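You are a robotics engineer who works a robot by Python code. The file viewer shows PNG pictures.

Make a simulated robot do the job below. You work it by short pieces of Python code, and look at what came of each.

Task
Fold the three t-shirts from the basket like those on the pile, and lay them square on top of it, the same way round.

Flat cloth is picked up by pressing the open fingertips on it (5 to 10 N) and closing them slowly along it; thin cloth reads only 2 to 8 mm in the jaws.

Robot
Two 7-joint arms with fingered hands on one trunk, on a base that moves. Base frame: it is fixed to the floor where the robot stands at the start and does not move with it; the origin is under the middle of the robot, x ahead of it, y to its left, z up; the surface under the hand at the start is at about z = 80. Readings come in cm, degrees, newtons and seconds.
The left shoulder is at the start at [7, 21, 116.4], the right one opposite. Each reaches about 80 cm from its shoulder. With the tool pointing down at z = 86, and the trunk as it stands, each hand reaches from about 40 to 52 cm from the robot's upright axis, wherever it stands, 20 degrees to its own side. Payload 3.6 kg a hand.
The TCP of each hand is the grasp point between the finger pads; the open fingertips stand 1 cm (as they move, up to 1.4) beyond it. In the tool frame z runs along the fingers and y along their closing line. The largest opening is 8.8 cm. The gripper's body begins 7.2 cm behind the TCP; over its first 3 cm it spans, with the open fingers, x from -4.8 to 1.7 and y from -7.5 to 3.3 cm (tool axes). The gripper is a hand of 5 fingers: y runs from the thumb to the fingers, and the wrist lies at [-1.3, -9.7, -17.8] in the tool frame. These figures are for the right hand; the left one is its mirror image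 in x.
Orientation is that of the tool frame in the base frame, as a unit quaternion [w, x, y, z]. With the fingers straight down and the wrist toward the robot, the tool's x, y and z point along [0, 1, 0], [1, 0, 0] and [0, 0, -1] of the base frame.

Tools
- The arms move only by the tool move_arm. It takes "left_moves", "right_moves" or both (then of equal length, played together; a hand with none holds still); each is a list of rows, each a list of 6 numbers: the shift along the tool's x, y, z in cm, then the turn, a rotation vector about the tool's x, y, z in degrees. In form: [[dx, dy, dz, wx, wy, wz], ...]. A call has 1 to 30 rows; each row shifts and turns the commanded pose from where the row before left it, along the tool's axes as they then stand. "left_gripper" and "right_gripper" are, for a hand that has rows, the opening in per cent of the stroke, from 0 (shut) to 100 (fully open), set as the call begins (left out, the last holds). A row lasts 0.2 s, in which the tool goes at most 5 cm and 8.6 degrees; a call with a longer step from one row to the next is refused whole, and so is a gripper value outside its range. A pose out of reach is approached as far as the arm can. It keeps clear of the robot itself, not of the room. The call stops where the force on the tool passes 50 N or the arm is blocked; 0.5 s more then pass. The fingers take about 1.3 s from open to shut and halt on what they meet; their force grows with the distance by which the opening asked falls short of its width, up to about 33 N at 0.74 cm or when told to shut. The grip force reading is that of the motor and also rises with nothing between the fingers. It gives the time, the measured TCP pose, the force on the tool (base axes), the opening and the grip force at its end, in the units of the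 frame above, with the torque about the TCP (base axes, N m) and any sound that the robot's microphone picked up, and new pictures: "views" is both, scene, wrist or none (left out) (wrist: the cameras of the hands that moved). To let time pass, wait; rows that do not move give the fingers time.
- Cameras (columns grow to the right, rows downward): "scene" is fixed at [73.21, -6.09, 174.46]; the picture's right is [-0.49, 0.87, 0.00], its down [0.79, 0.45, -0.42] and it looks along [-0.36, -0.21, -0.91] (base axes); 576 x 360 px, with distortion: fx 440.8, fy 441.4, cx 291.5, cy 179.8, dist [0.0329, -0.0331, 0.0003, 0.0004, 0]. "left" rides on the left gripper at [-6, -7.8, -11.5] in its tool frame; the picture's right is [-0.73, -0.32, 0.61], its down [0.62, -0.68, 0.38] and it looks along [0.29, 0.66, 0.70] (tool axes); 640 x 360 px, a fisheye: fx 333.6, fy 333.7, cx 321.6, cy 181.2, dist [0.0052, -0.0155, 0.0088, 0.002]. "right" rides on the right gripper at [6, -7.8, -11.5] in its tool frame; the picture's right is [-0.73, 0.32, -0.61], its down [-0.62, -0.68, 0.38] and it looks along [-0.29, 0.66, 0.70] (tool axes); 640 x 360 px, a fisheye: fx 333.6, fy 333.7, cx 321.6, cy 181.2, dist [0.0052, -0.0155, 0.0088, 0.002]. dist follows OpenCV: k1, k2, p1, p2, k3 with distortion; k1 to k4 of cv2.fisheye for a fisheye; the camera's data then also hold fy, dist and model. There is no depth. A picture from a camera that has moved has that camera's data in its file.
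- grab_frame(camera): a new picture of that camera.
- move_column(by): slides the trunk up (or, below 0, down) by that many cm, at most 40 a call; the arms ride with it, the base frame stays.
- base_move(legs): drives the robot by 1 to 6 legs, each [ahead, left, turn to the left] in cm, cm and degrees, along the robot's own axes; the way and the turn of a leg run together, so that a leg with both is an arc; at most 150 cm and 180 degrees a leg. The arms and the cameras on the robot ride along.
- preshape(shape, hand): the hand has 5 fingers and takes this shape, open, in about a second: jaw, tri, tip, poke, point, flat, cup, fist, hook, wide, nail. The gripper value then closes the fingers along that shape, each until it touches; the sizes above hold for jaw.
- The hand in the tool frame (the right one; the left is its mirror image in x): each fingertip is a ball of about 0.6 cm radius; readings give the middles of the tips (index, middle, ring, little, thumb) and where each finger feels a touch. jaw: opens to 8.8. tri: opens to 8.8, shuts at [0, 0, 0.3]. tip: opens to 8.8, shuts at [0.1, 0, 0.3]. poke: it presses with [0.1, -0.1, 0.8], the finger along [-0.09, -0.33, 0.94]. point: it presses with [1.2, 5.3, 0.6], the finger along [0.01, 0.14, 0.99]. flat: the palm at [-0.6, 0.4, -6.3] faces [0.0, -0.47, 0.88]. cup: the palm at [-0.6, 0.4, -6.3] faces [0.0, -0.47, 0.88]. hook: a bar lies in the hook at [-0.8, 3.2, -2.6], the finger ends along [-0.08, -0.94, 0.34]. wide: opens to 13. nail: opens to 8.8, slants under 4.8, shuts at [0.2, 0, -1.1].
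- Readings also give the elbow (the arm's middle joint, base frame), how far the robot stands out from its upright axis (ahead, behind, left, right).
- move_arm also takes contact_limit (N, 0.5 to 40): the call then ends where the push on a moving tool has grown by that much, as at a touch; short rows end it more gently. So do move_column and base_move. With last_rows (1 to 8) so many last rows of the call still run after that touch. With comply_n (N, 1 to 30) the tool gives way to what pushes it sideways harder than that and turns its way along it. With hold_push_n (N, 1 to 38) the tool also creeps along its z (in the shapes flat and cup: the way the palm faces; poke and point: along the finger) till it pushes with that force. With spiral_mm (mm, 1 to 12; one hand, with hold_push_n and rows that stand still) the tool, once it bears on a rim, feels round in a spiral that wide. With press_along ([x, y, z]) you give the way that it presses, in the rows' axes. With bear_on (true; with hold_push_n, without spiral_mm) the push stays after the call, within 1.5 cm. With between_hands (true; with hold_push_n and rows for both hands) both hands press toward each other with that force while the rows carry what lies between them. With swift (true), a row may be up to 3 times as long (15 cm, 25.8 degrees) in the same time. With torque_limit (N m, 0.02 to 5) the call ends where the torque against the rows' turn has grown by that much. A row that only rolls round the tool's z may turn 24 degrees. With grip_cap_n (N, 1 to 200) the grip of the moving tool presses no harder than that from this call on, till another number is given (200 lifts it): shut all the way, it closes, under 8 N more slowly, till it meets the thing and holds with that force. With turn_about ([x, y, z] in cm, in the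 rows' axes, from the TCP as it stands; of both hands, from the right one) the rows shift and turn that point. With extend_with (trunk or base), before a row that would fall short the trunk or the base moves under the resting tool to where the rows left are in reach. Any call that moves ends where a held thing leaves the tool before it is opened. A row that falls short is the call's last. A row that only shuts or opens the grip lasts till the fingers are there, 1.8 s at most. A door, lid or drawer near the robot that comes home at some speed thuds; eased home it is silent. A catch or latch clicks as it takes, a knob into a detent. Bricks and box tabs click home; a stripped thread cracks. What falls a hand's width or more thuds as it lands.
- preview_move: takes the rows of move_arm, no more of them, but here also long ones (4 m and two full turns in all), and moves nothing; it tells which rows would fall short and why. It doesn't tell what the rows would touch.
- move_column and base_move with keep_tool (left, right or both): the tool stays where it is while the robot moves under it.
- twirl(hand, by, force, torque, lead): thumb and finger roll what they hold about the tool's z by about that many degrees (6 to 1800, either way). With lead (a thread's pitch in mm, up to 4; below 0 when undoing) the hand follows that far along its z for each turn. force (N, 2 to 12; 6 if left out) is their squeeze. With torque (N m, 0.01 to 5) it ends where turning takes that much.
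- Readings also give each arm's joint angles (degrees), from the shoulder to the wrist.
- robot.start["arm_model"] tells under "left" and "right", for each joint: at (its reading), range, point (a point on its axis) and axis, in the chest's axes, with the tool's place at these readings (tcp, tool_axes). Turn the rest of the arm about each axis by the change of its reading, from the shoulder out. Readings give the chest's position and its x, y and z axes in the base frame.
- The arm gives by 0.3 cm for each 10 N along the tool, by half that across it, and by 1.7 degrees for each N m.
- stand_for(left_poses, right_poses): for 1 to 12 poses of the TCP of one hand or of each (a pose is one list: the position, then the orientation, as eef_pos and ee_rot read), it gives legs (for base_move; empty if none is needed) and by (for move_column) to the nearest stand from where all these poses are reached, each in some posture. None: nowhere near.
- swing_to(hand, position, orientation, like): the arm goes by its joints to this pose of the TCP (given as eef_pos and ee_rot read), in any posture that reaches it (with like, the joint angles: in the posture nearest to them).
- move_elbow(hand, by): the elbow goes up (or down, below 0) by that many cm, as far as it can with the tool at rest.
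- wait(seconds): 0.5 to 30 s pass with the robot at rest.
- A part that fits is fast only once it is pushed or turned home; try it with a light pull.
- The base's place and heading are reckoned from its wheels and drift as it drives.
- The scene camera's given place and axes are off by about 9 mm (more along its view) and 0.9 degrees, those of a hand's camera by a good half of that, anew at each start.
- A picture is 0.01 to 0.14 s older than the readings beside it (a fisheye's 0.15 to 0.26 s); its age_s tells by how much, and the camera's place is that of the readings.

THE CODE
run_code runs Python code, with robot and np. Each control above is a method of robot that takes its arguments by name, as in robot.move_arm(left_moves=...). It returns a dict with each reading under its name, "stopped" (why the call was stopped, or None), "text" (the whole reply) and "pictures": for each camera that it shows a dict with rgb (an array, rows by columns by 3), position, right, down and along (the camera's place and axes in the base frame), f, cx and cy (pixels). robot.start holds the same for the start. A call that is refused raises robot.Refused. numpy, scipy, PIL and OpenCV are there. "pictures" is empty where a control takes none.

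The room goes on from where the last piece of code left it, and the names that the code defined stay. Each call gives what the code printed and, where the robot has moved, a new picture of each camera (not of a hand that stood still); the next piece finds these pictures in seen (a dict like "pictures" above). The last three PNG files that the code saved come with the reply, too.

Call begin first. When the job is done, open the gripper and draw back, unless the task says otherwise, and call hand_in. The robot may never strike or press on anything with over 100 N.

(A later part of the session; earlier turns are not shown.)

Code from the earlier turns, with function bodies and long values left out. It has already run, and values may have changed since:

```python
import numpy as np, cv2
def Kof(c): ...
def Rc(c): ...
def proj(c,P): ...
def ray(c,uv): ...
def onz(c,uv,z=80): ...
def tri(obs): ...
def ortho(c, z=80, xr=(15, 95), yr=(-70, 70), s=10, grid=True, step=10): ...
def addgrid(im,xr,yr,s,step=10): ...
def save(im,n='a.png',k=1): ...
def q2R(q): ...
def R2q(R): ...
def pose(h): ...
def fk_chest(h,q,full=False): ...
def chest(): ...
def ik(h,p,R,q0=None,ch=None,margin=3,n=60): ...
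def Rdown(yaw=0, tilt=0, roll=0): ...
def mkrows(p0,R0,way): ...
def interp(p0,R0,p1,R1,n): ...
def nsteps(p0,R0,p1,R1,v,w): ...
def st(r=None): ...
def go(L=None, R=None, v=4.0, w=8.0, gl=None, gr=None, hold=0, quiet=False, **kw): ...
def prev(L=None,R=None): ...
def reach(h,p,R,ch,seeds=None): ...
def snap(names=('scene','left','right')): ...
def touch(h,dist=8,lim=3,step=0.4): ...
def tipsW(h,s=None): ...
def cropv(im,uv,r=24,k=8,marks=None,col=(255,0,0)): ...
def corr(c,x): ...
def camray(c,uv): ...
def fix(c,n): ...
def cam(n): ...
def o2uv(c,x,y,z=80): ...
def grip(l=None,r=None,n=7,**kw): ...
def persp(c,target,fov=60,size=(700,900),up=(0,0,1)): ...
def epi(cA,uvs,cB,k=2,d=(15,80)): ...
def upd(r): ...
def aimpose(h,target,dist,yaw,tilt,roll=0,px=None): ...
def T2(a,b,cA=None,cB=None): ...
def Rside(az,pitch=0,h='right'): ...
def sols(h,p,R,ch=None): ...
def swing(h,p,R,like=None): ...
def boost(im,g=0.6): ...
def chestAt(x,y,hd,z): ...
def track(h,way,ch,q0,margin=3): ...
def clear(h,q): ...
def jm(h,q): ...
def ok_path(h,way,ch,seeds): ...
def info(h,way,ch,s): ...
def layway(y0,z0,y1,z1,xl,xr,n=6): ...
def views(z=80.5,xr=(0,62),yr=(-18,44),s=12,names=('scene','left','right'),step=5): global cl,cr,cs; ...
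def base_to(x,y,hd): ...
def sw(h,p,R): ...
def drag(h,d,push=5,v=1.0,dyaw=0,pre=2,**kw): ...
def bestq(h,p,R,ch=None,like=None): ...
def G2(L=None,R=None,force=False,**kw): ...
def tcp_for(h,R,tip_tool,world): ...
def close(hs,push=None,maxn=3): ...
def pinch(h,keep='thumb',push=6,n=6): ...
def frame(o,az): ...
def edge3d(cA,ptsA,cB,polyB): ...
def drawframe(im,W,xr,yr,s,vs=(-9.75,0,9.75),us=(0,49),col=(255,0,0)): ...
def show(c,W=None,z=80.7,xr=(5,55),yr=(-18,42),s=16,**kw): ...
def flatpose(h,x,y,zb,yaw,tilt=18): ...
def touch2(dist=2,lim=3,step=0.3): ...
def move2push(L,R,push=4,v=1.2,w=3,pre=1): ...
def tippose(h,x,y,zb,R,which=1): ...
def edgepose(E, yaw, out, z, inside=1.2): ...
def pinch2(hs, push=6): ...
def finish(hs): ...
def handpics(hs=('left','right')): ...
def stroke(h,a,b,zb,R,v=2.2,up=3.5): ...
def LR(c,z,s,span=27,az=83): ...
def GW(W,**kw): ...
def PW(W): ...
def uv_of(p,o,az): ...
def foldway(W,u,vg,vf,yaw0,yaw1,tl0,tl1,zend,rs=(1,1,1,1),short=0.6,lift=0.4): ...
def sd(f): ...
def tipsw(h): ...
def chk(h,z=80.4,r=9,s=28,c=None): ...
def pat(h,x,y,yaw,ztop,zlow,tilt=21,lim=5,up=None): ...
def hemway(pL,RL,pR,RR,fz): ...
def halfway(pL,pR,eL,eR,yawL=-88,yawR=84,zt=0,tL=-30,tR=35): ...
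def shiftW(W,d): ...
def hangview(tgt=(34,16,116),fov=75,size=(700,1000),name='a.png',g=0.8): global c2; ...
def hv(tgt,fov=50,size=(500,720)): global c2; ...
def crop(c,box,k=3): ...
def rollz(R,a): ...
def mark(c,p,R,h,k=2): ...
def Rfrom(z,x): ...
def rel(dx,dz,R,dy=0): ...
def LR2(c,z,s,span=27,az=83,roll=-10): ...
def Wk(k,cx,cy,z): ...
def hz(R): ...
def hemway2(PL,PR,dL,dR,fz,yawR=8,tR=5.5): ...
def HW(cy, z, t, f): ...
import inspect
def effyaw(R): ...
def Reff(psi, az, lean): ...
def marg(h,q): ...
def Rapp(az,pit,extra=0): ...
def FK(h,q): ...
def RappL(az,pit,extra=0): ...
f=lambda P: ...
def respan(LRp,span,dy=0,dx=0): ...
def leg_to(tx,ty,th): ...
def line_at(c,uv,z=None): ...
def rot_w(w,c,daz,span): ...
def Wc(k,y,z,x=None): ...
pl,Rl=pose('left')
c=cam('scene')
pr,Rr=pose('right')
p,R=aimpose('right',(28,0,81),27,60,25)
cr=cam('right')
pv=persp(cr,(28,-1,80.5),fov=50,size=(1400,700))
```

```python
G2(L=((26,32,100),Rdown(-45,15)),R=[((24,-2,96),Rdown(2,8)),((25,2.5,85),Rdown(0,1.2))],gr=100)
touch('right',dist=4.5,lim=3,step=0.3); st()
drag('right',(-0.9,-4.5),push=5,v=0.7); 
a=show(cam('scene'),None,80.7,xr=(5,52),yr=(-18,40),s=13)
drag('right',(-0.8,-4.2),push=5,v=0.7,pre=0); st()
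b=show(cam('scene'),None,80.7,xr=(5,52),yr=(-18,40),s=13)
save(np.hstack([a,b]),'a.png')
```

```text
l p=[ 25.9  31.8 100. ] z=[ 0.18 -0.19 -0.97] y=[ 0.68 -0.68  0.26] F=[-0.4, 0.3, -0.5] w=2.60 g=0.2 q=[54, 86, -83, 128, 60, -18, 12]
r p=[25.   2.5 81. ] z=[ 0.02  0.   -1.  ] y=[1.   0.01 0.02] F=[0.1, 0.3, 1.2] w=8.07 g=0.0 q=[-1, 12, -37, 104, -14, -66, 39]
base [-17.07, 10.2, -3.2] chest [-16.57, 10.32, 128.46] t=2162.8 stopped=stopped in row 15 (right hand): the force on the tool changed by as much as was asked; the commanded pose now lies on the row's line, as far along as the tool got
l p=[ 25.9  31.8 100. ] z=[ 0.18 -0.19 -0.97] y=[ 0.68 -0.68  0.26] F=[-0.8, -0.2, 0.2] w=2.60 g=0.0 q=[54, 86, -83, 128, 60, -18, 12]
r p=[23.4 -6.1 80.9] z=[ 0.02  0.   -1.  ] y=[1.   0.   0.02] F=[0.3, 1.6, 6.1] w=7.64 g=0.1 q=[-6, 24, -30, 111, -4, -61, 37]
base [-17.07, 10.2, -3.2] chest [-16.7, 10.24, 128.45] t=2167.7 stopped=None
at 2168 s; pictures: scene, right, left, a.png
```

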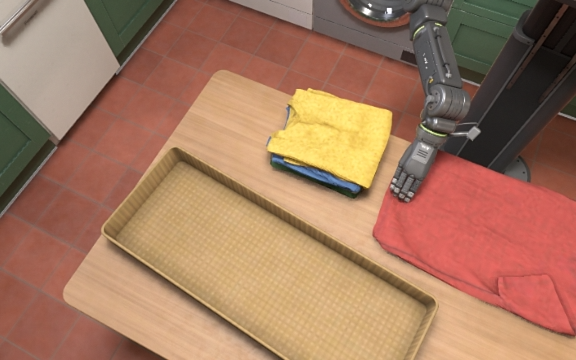

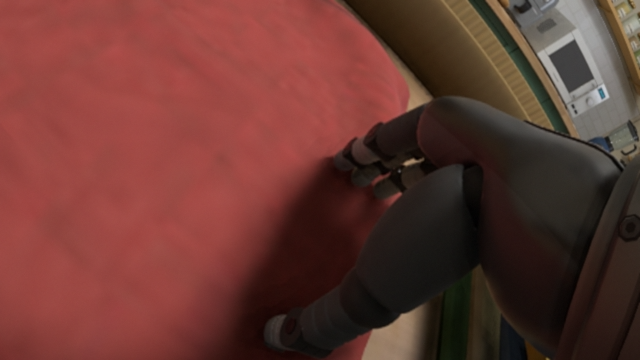

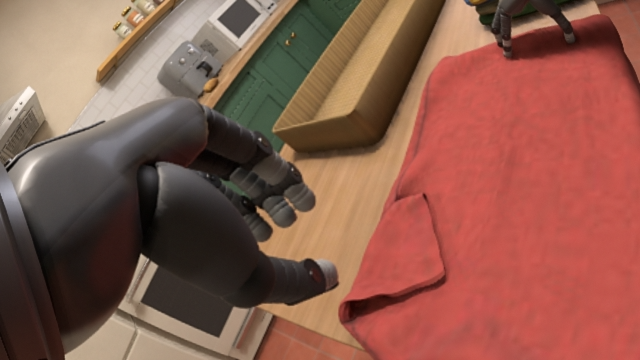

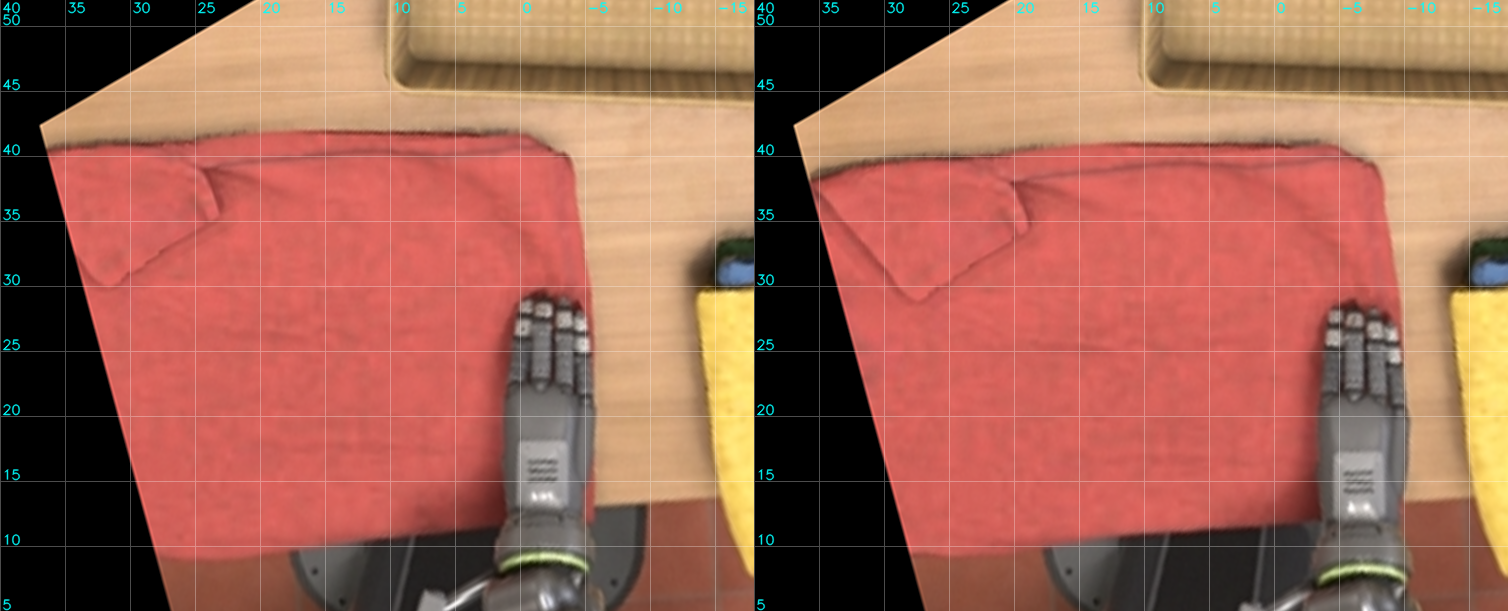

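```python
G2(L=[((25,31,86),Rdown(-45,1.2))],gl=70)
touch('left',dist=5.5,lim=3,step=0.3); st()
drag('left',(4.2,-0.6),push=5,v=0.6,dyaw=-5); st()
pl,Rl=pose('left'); pr,Rr=pose('right')
G2(L=[(pl+[0,0,5],Rl),((22,36,100),Rdown(-45,12))],R=[(pr+[0,0,5],Rr),((22,-6,100),Rdown(35,12))])
cl=cam('left'); cr=cam('right')
save(np.hstack([show(cl,None,80.7,xr=(0,52),yr=(-15,42),s=14),show(cr,None,80.7,xr=(0,52),yr=(-15,42),s=14)]),'a.png')
save(show(cam('scene'),None,80.7,xr=(0,52),yr=(-15,42),s=14),'b.png')
```

```text
l p=[25.2 31.  81.3] z=[ 0.02 -0.02 -1.  ] y=[ 0.71 -0.71  0.02] F=[0.8, -1.2, 1.4] w=6.25 g=0.1 q=[39, 64, -85, 105, 38, -20, 22]
r p=[23.3 -6.3 81.1] z=[ 0.02  0.   -1.  ] y=[1.   0.   0.02] F=[-0.2, 0.4, 2.3] w=7.74 g=0.1 q=[-6, 24, -30, 112, -4, -61, 37]
base [-17.07, 10.2, -3.2] chest [-16.58, 10.26, 128.5] t=2175.6 stopped=stopped in row 18 (left hand): the force on the tool changed by as much as was asked; the commanded pose now lies on the row's line, as far along as the tool got
l p=[29.3 30.2 81.2] z=[ 0.01 -0.02 -1.  ] y=[ 0.64 -0.76  0.02] F=[-0.9, 0.0, 4.5] w=4.46 g=3.0 q=[54, 58, -100, 95, 62, -15, 2]
r p=[23.3 -6.3 81.1] z=[ 0.02  0.   -1.  ] y=[1.   0.   0.02] F=[-0.4, -0.1, 1.5] w=7.67 g=0.0 q=[-6, 24, -30, 112, -4, -61, 37]
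base [-17.07, 10.2, -3.2] chest [-16.57, 10.23, 128.5] t=2178.4 stopped=None
at 2181 s; pictures: scene, right, left, a.png, b.png
```

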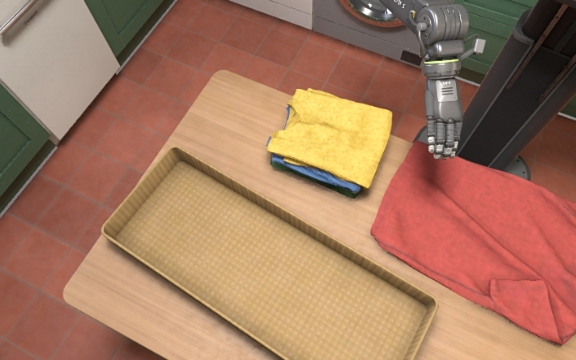

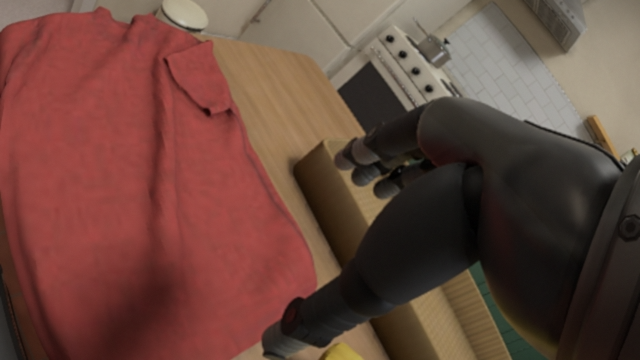

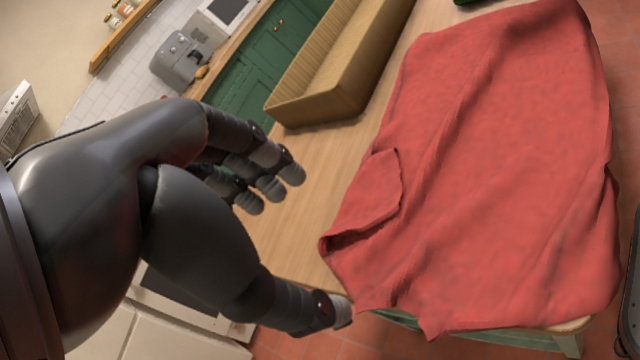

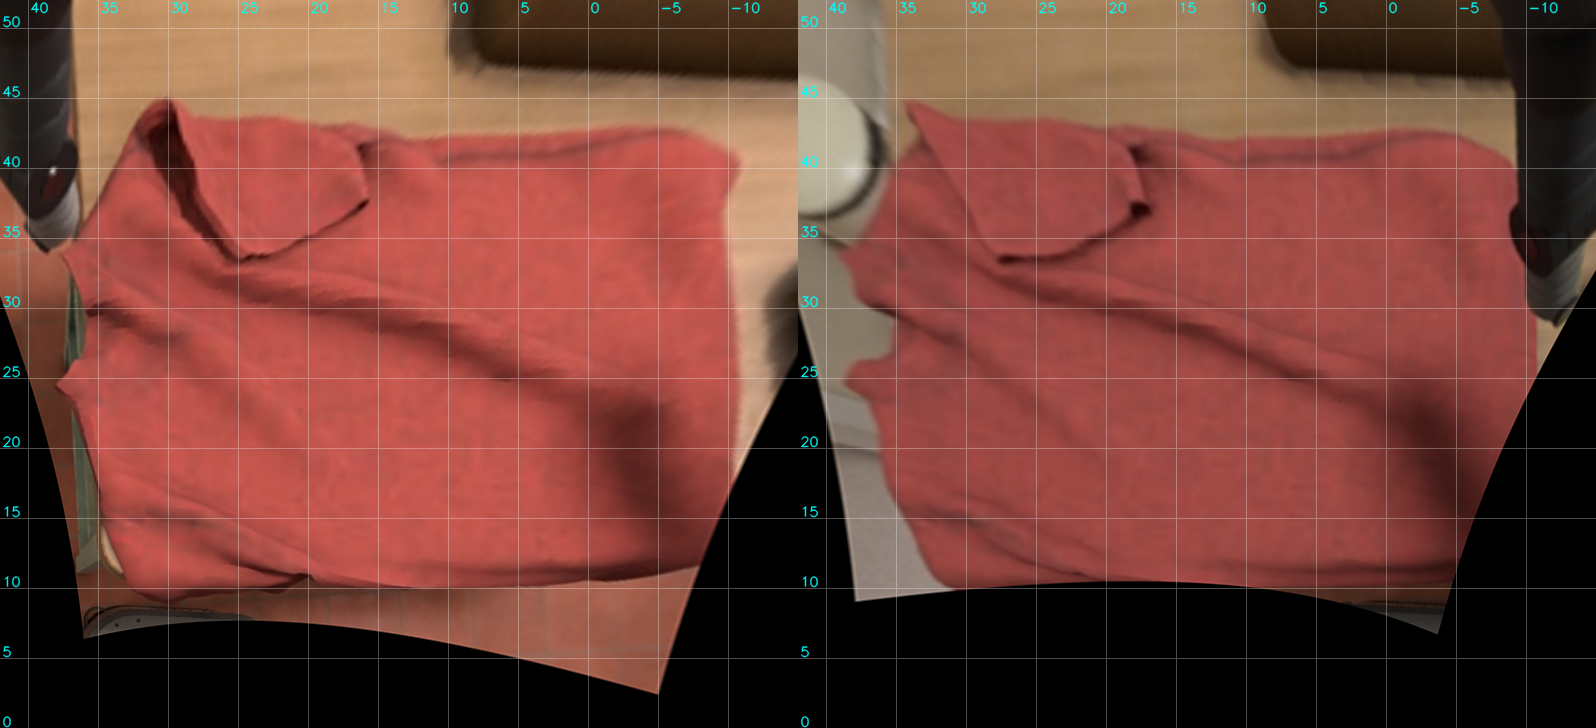

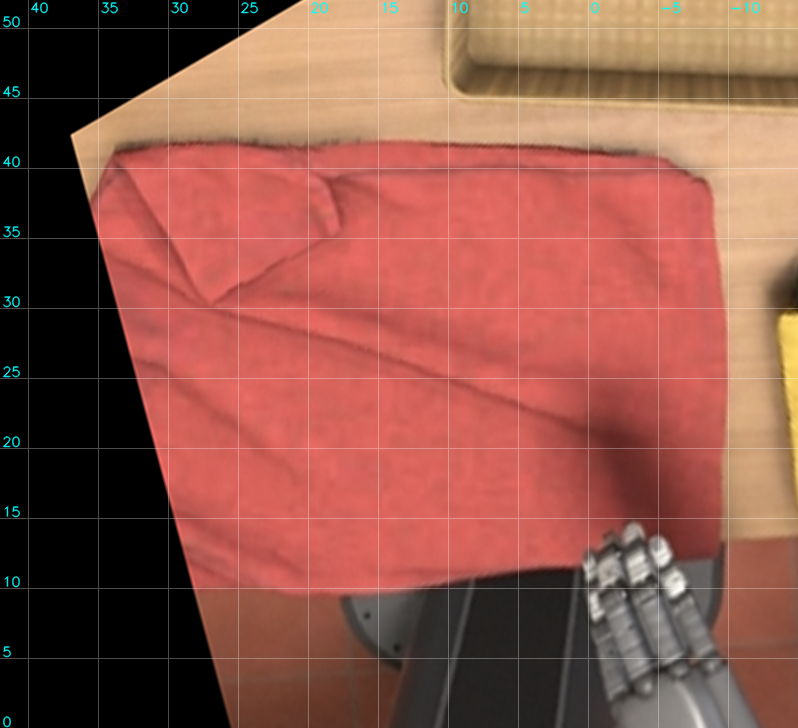

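```python
base_to(-15,10,-6)
r=upd(robot.move_column(by=-6)); st()
Rl=Rdown(-10,8); Rl2=Rdown(-5,22)
rake=[(np.array([30.5,24.3,86.]),Rl),(np.array([30.8,24.3,81.7]),Rl),(np.array([41,24,81.7]),Rdown(-8,12)),(np.array([47,23.5,81.8]),Rdown(-6,18)),(np.array([54,23,81.7]),Rl2),(np.array([54,23,86.]),Rl2)]
print(prev(L=rake).split('\n')[0])
print(prev(R=[(np.array([24,10,81.]),Rdown(15,1.2))]).split('\n')[0])
```

```text
l p=[25.1 33.9 94. ] z=[ 0.15 -0.15 -0.98] y=[ 0.66 -0.72  0.21] F=[0.0, 0.5, -0.8] w=6.14 g=0.1 q=[58, 96, -91, 132, 74, -15, -6]
r p=[23.  -7.9 93.9] z=[ 0.18  0.11 -0.98] y=[0.83 0.52 0.21] F=[-0.8, -0.5, -0.3] w=8.55 g=0.1 q=[1, 49, -22, 139, 37, -61, 14]
base [-14.55, 9.99, -5.8] chest [-14.61, 9.91, 122.64] t=2184.2 stopped=None
every row is in reach
every row is in reach
at 2184 s; pictures: scene, right, left
```

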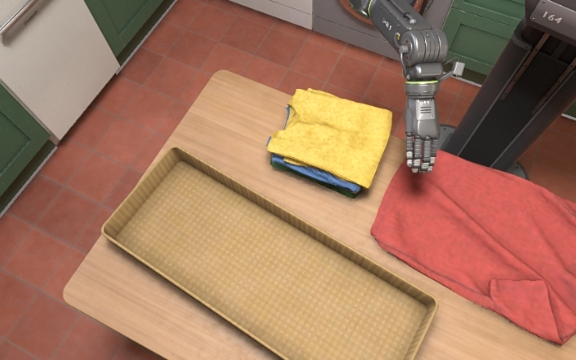

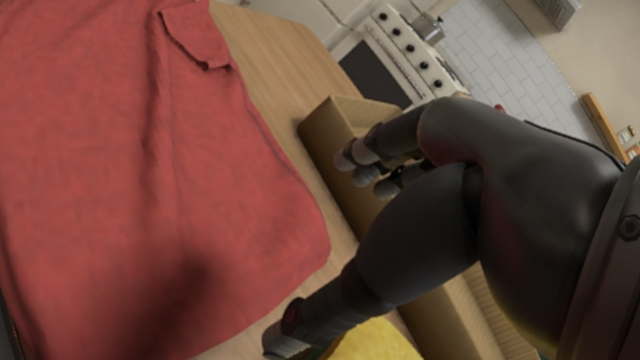

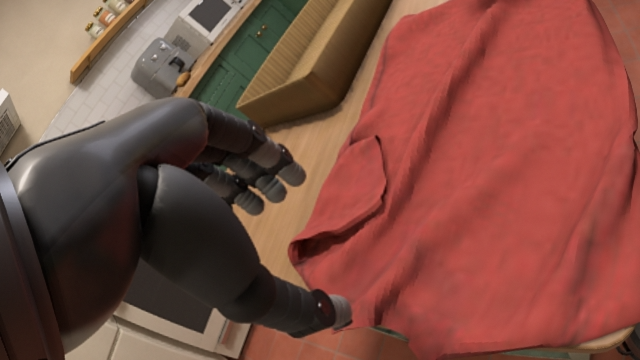

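```python
G2(R=[((23,10.5,85),Rdown(15,1.2))],gr=55)
touch('right',dist=4.5,lim=4,step=0.3)
rake[0]=(np.array([29.6,24.3,86.]),Rl); rake[1]=(np.array([29.8,24.3,81.7]),Rl)
G2(L=rake[:1],gl=0)
G2(L=rake[1:2],v=1.0,contact_limit=4); st()
G2(L=rake[2:3],v=1.3,contact_limit=6); a=cam('left')['rgb']
G2(L=rake[3:5],v=1.3,contact_limit=6); b=cam('left')['rgb']; st()
G2(L=[rake[5],((36,34,97),Rdown(-30,12))])
save(np.vstack([a,b]),'b.png')
save(show(cam('left'),None,80.7,xr=(10,60),yr=(-15,42),s=16),'a.png')
```

```text
l p=[29.6 24.4 81.8] z=[ 0.14 -0.02 -0.99] y=[ 0.98 -0.17  0.14] F=[0.8, -0.5, 0.6] w=0.02 g=12.9 q=[49, 58, -96, 122, -1, -61, 91]
r p=[23.1 10.6 81.3] z=[ 0.02  0.01 -1.  ] y=[0.97 0.25 0.02] F=[-0.2, 0.6, 1.1] w=4.92 g=0.0 q=[57, 20, -105, 112, 11, -76, 89]
base [-14.55, 9.99, -5.8] chest [-14.45, 9.99, 122.54] t=2194.6 stopped=None
l p=[53.9 22.9 81.7] z=[ 0.37 -0.03 -0.93] y=[ 0.92 -0.07  0.37] F=[-0.4, 0.6, 0.1] w=0.02 g=13.5 q=[57, 34, -88, 72, -2, -38, 91]
r p=[23.1 10.6 81.3] z=[ 0.02  0.01 -1.  ] y=[0.97 0.25 0.02] F=[-0.1, 0.6, 1.0] w=4.95 g=0.0 q=[57, 20, -105, 113, 12, -77, 89]
base [-14.55, 9.99, -5.8] chest [-14.34, 9.99, 122.34] t=2205.5 stopped=None
at 2208 s; pictures: scene, right, left, b.png, a.png
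```

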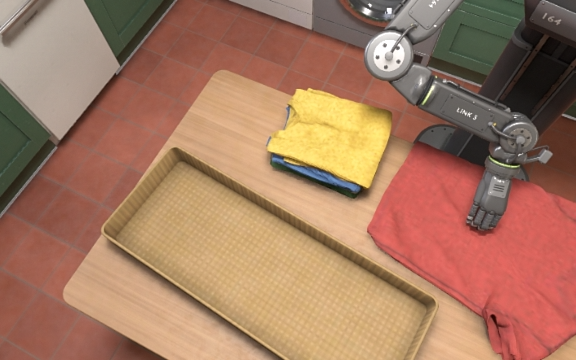

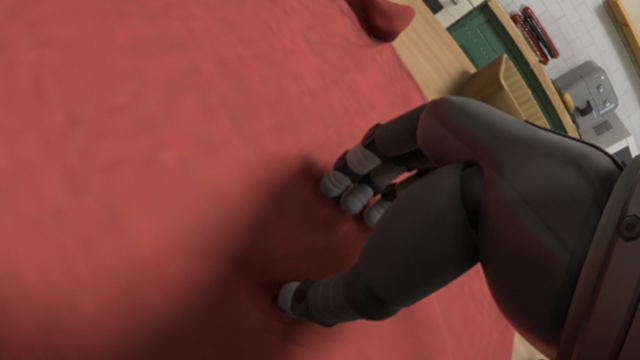

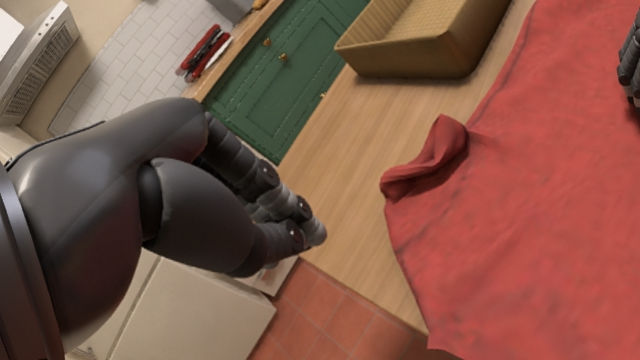

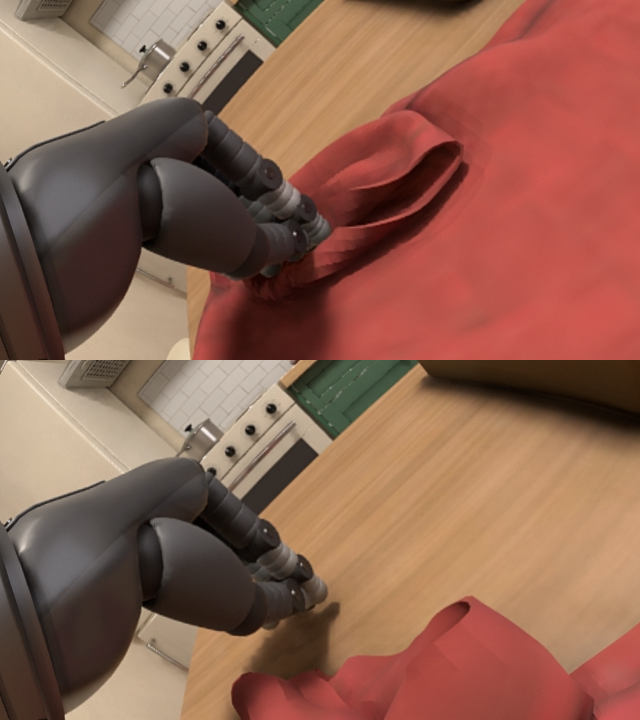

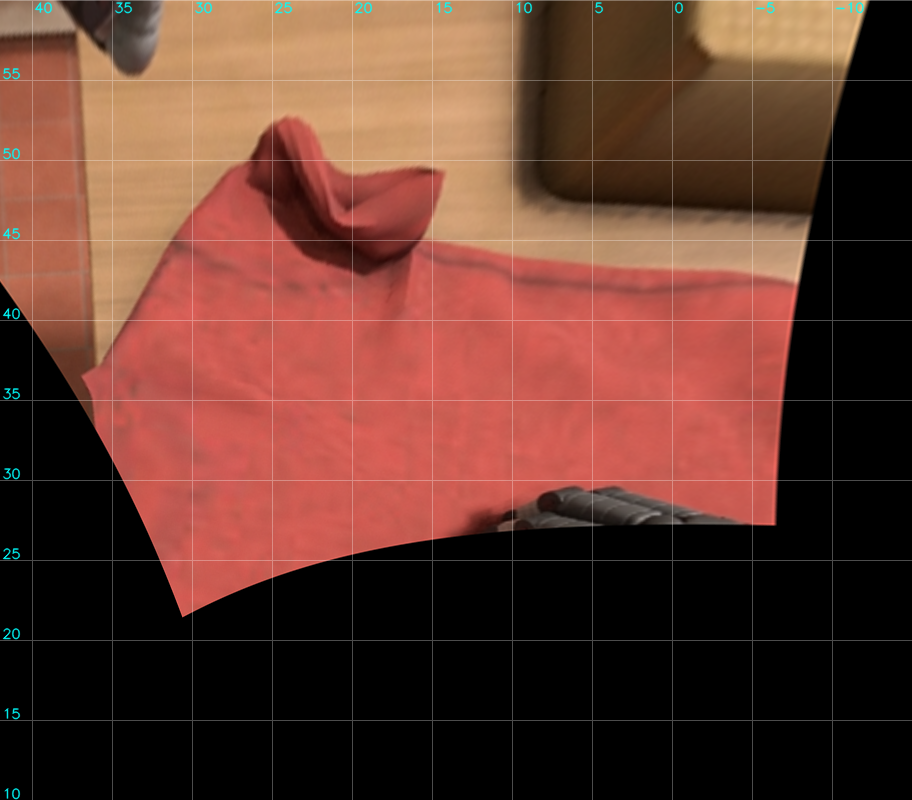

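```python
rk=[(np.array([39.5,21,87.]),Rdown(-12,12)),(np.array([40,21,81.8]),Rdown(-12,12)),(np.array([47,19.8,81.7]),Rdown(-12,17)),(np.array([56,18,81.6]),Rdown(-12,24)),(np.array([56,18,87.]),Rdown(-12,24))]
G2(L=rk[:1]); G2(L=rk[1:2],v=1.2,contact_limit=4)
G2(L=rk[2:3],v=1.2,contact_limit=6); a=cam('left')['rgb']
G2(L=rk[3:4],v=1.2,contact_limit=6); b=cam('left')['rgb']; st()
G2(L=[rk[4],((40,33,97),Rdown(-30,12))])
save(np.vstack([a,b]),'b.png')
save(show(cam('left'),None,80.7,xr=(20,60),yr=(-5,42),s=20),'a.png')
```

```text
l p=[55.9 18.  81.7] z=[ 0.4  -0.08 -0.91] y=[ 0.89 -0.2   0.41] F=[0.5, 0.0, -0.8] w=0.02 g=13.7 q=[60, 27, -93, 61, -5, -29, 94]
r p=[23.1 10.6 81.3] z=[ 0.02  0.01 -1.  ] y=[0.97 0.25 0.02] F=[0.7, 0.1, 1.1] w=1.50 g=0.8 q=[57, 20, -105, 113, 11, -76, 89]
base [-14.55, 9.99, -5.8] chest [-14.31, 10.04, 122.39] t=2220.2 stopped=None
at 2223 s; pictures: scene, right, left, b.png, a.png
```

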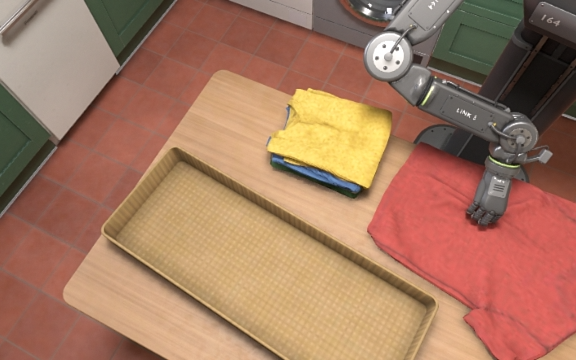

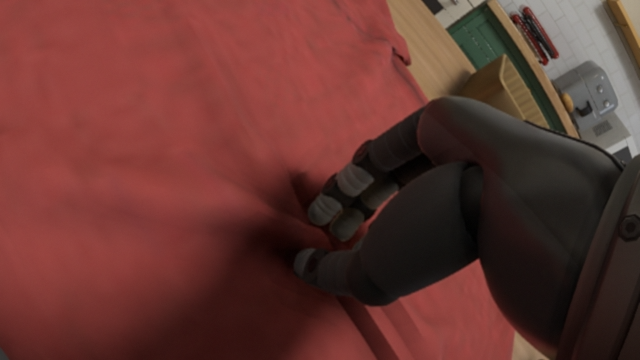

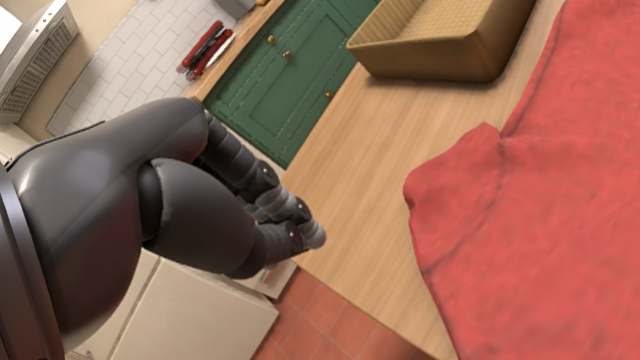

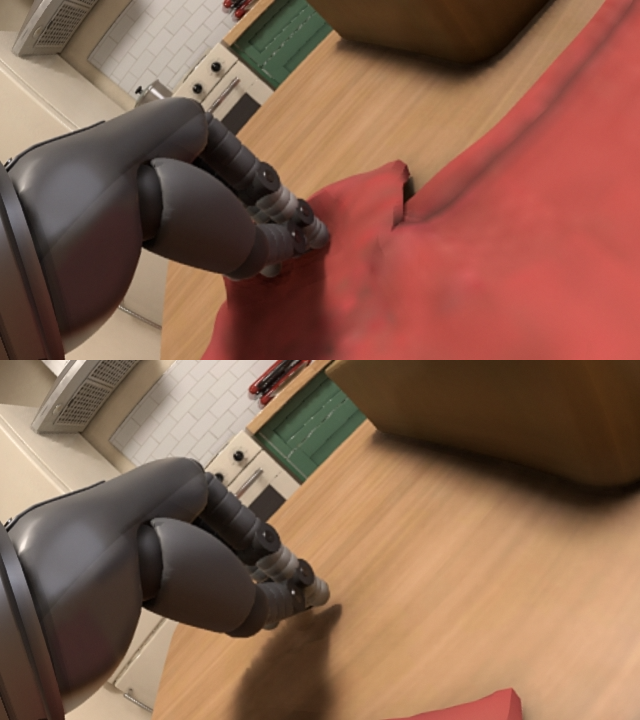

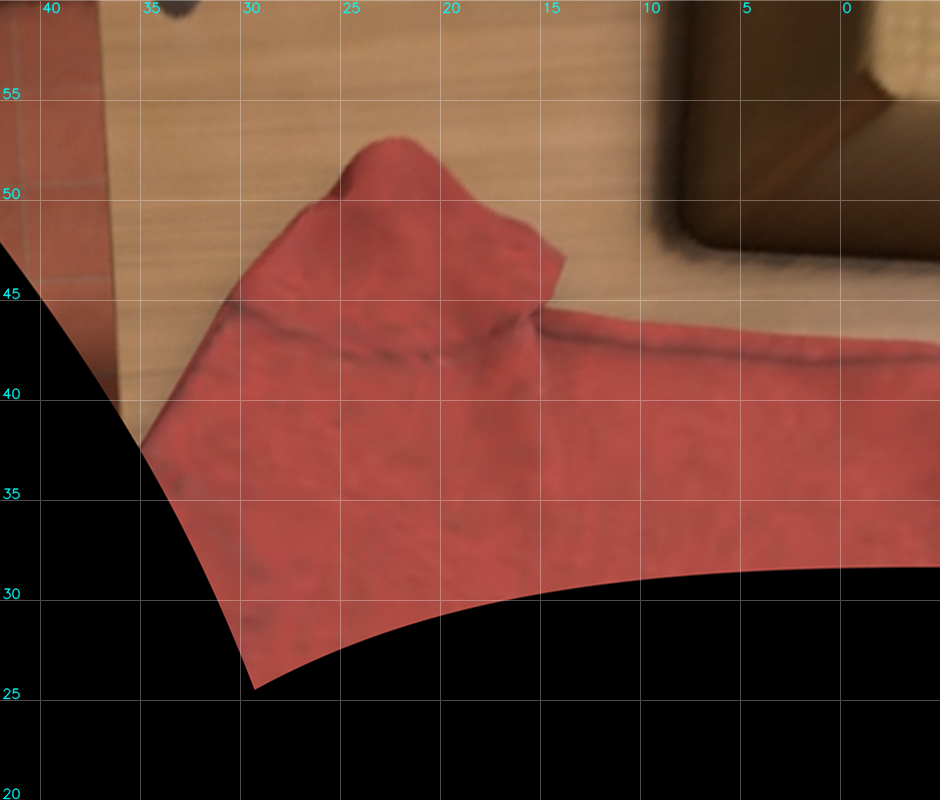

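```python
pr,Rr=pose('right')
G2(R=[(pr+[0,0,2.5],Rr)],gr=55,v=1)
G2(R=[((23,-8,101),Rdown(38,10))],L=[((24,37,101),Rdown(-48,10))],gl=45)
cl=cam('left'); cr=cam('right'); st()
save(np.hstack([show(cl,None,80.7,xr=(0,57),yr=(-15,42),s=14),show(cr,None,80.7,xr=(0,57),yr=(-15,42),s=14)]),'a.png')
save(show(cam('scene'),None,80.7,xr=(0,57),yr=(-15,42),s=14),'b.png')
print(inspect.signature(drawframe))
```

```text
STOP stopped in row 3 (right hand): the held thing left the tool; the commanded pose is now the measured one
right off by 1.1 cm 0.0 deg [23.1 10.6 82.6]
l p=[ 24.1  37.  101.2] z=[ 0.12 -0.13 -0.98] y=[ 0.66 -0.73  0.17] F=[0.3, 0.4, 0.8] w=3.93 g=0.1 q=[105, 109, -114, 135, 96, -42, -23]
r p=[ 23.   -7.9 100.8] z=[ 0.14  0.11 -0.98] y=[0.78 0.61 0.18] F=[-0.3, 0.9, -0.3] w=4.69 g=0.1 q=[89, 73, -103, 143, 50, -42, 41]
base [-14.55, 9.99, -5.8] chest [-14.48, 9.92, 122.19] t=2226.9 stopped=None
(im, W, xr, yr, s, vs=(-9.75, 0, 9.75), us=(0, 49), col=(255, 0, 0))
at 2227 s; pictures: scene, right, left, a.png, b.png
```

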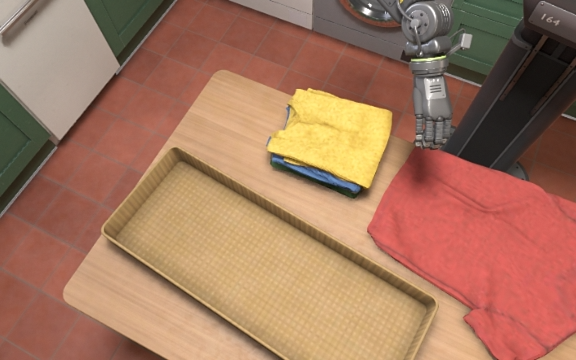

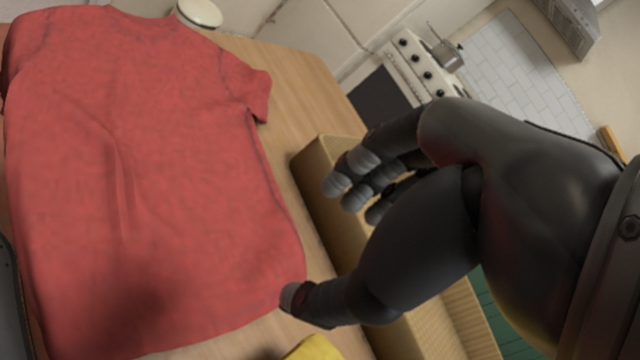

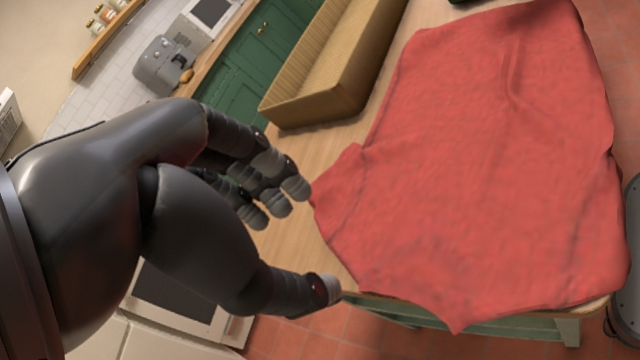

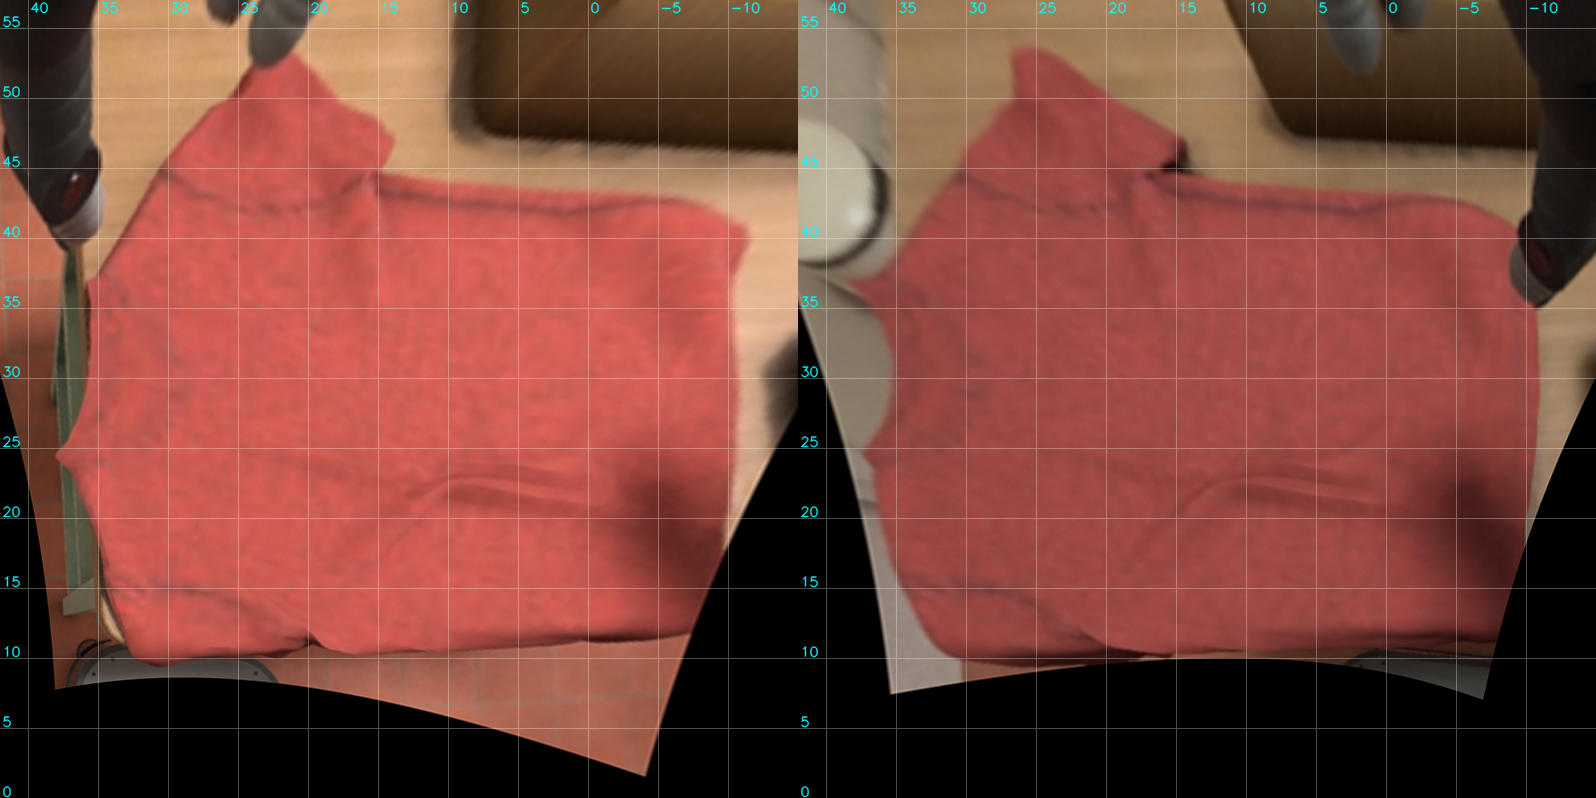

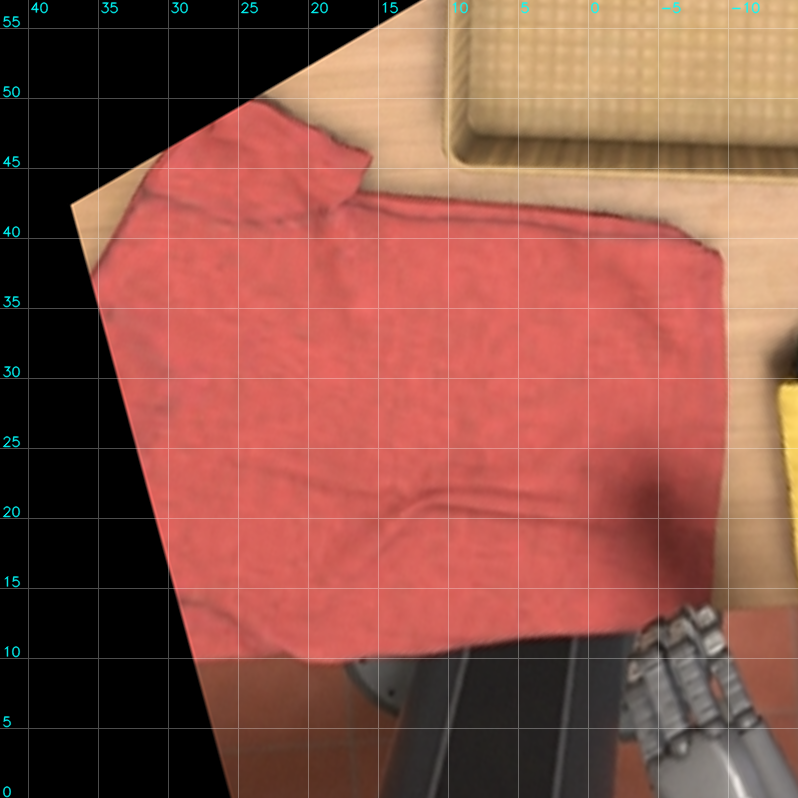

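```python
W_=frame((25.9,-10.5),84.7); O_=(25.9,-10.5); AZ=84.7
print(W_(0,9.75,80),W_(42,9.75,80))
r=upd(robot.move_column(by=-2.5))
L=edgepose((47.6,28.0),48,'fingers',84.5); R=edgepose((42.7,-3.0),-3,'fingers',84.5)
up=lambda t,z:(np.array([t[0][0],t[0][1],z]),t[1])
tx=prev(L=[((np.array([36,33,97.])),Rdown(0,8)),up(L,92),L],R=[(np.array([33,-5,97.]),Rdown(10,5)),up(R,92),R]); print(tx.split('\n')[0:2])
```

```text
[ 35.60831581 -11.40061323  80.        ] [39.48788048 30.4198241  80.        ]
['every row is in reach', 'left fingertips at the last pose, as now bent (base frame): [[49.0, 28.6, 84.0], [48.0, 29.6, 84.0], [47.0, 30.5, 84.3], [46.1, 31.6, 85.3], [45.1, 25.0, 84.1]]']
at 2228 s; pictures: scene, right, left
```

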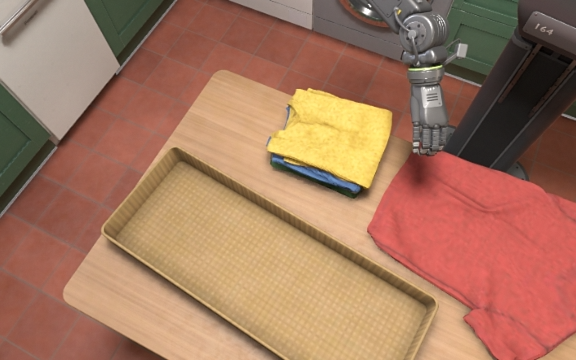

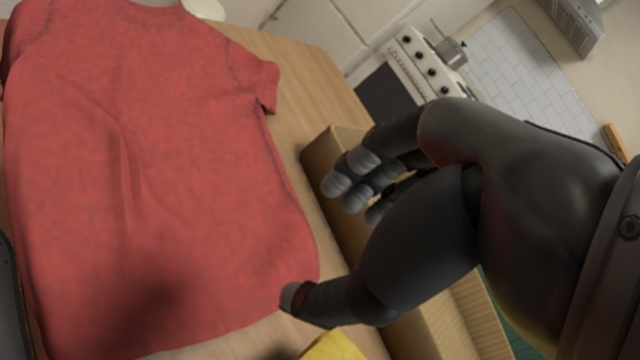

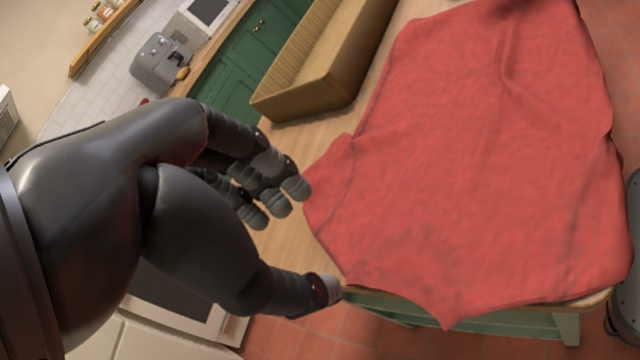

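```python
G2(L=[((np.array([36,33,97.])),Rdown(0,8)),up(L,92)],R=[(np.array([33,-5,97.]),Rdown(10,5)),up(R,92)],gl=45,gr=40)
G2(L=up(L,83.5),R=up(R,83.5),v=1.2,contact_limit=4); st()
save(np.hstack([chk('left',80.6),chk('right',80.6)]),'a.png',1.4)
save(handpics(),'b.png',2.5)
```

```text
l p=[47.  27.  83.5] z=[-0.02 -0.02 -1.  ] y=[ 0.67  0.74 -0.03] F=[-0.1, -0.4, -0.2] w=3.93 g=0.1 q=[91, 28, -126, 80, 60, -69, 122]
r p=[41.5 -3.1 83.6] z=[-0.03  0.   -1.  ] y=[ 1.   -0.05 -0.03] F=[0.4, 0.5, 0.2] w=3.58 g=0.0 q=[75, 28, -102, 91, 39, -60, 79]
base [-14.55, 9.99, -5.8] chest [-14.33, 9.85, 119.58] t=2236.5 stopped=None
at 2236 s; pictures: scene, right, left, a.png, b.png
```

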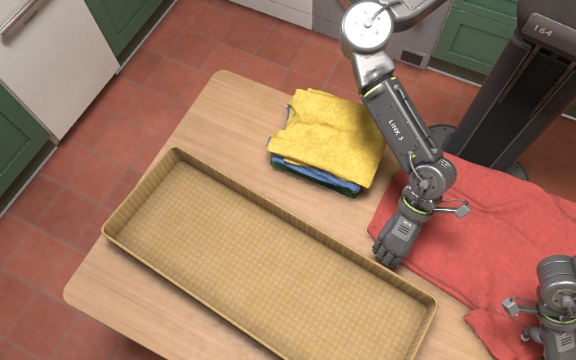

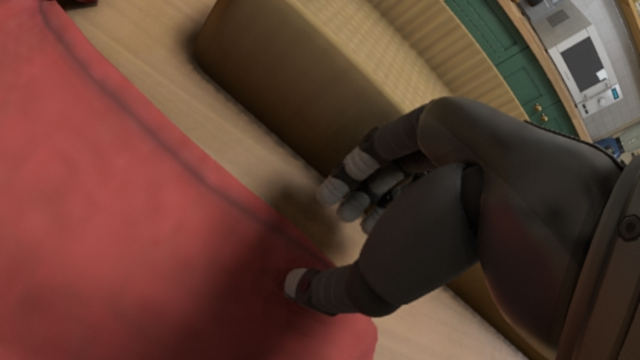

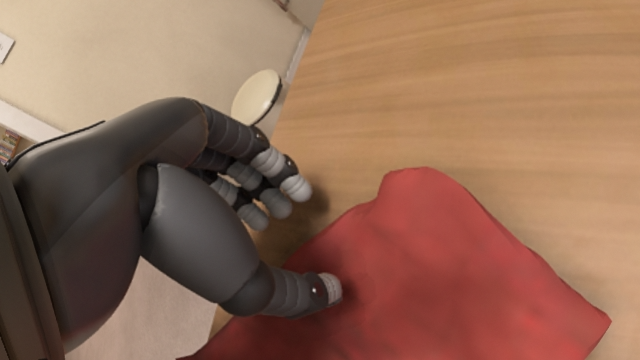

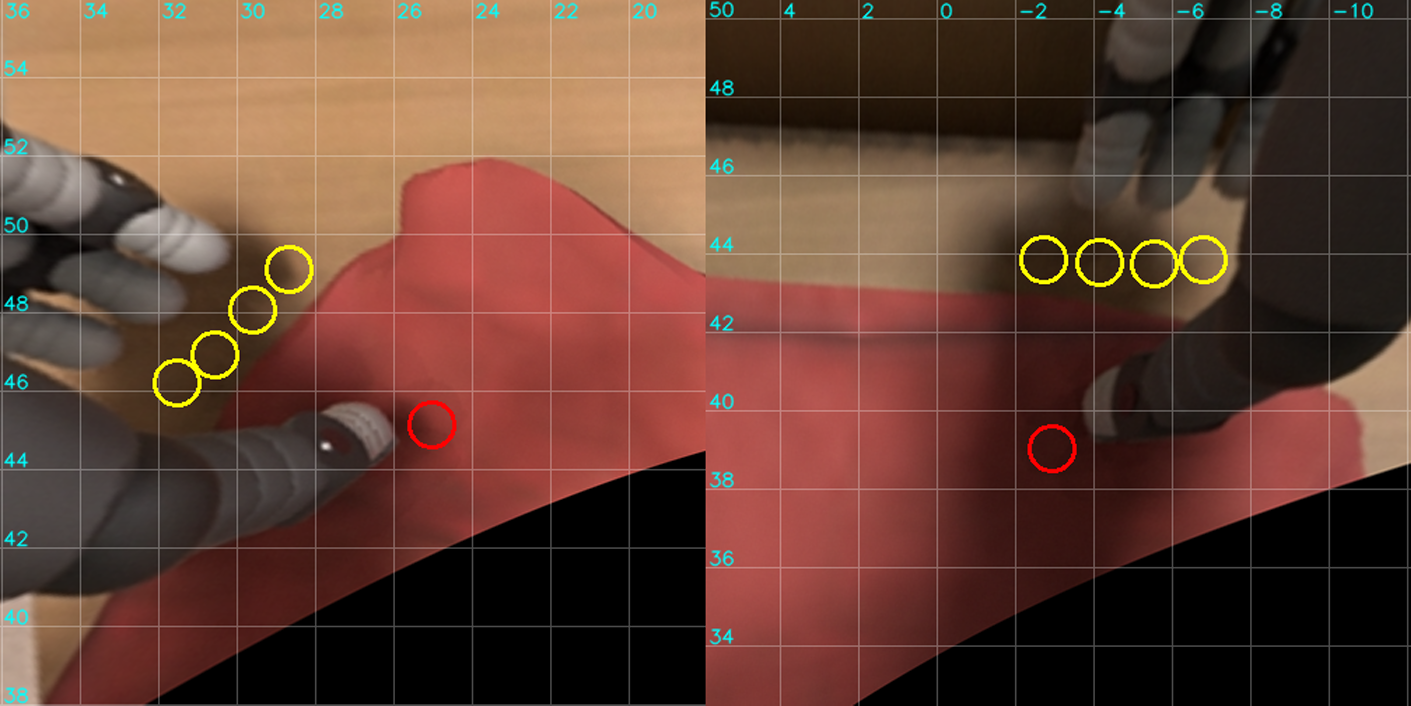

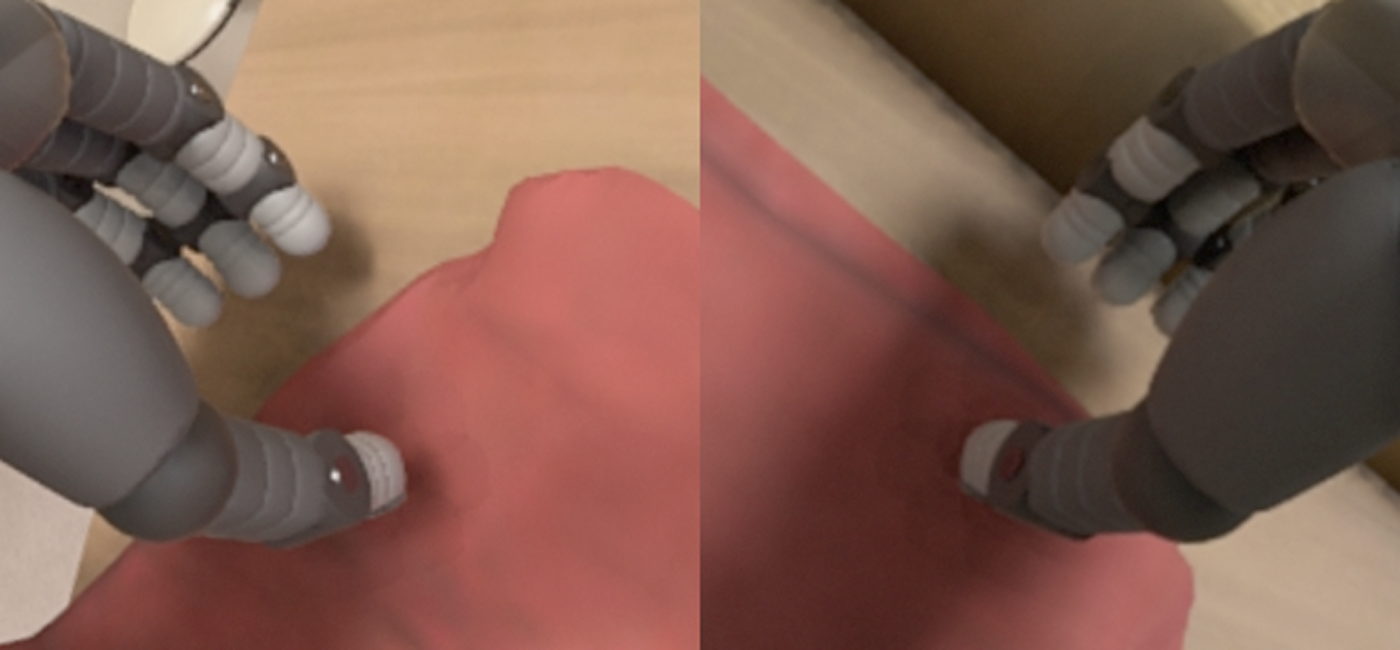

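```python
pl,Rl=pose('left')
G2(L=(pl+[0.15,0.25,-1.0],Rl),R=up(R,82.6),v=1)
touch2(dist=2.4); st()
pinch2({'left':'thumb','right':'thumb'}); finish(['left','right']); st()
pl,Rl=pose('left'); pr,Rr=pose('right')
print(uv_of(pl,O_,AZ),uv_of(pr,O_,AZ))
G2(L=(pl+[-0.3,0,1.8],Rl),R=(pr+[-0.3,0,1.8],Rr),v=0.8)
save(handpics(),'b.png',2.5)
```

```text
l p=[47.  27.5 81.2] z=[-0.02 -0.02 -1.  ] y=[ 0.67  0.74 -0.03] F=[-0.5, 0.6, 0.0] w=3.96 g=0.0 q=[87, 27, -126, 77, 59, -67, 122]
r p=[41.6 -3.  81.1] z=[-0.03  0.   -1.  ] y=[ 1.   -0.05 -0.03] F=[0.5, 0.1, 0.8] w=3.60 g=0.1 q=[72, 27, -102, 88, 36, -58, 80]
base [-14.55, 9.99, -5.8] chest [-14.36, 9.85, 119.58] t=2241.2 stopped=stopped in row 7 (right hand): the force on the tool changed by as much as was asked; the commanded pose now lies on the row's line, as far along as the tool got
l p=[46.4 26.6 81.1] z=[-0.02 -0.02 -1.  ] y=[ 0.67  0.74 -0.03] F=[0.3, 0.1, 3.1] w=0.43 g=12.2 q=[87, 27, -126, 79, 58, -68, 124]
r p=[40.5 -2.9 81. ] z=[-0.03  0.   -1.  ] y=[ 1.   -0.05 -0.03] F=[-1.0, 0.5, 1.3] w=0.49 g=11.9 q=[71, 28, -102, 90, 35, -59, 81]
base [-14.55, 9.99, -5.8] chest [-14.47, 9.87, 119.57] t=2244.0 stopped=None
(np.float64(38.810450321966485), np.float64(16.937468695356202)) (np.float64(8.939727600384177), np.float64(13.873545705079483))
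at 2245 s; pictures: scene, right, left, b.png
```

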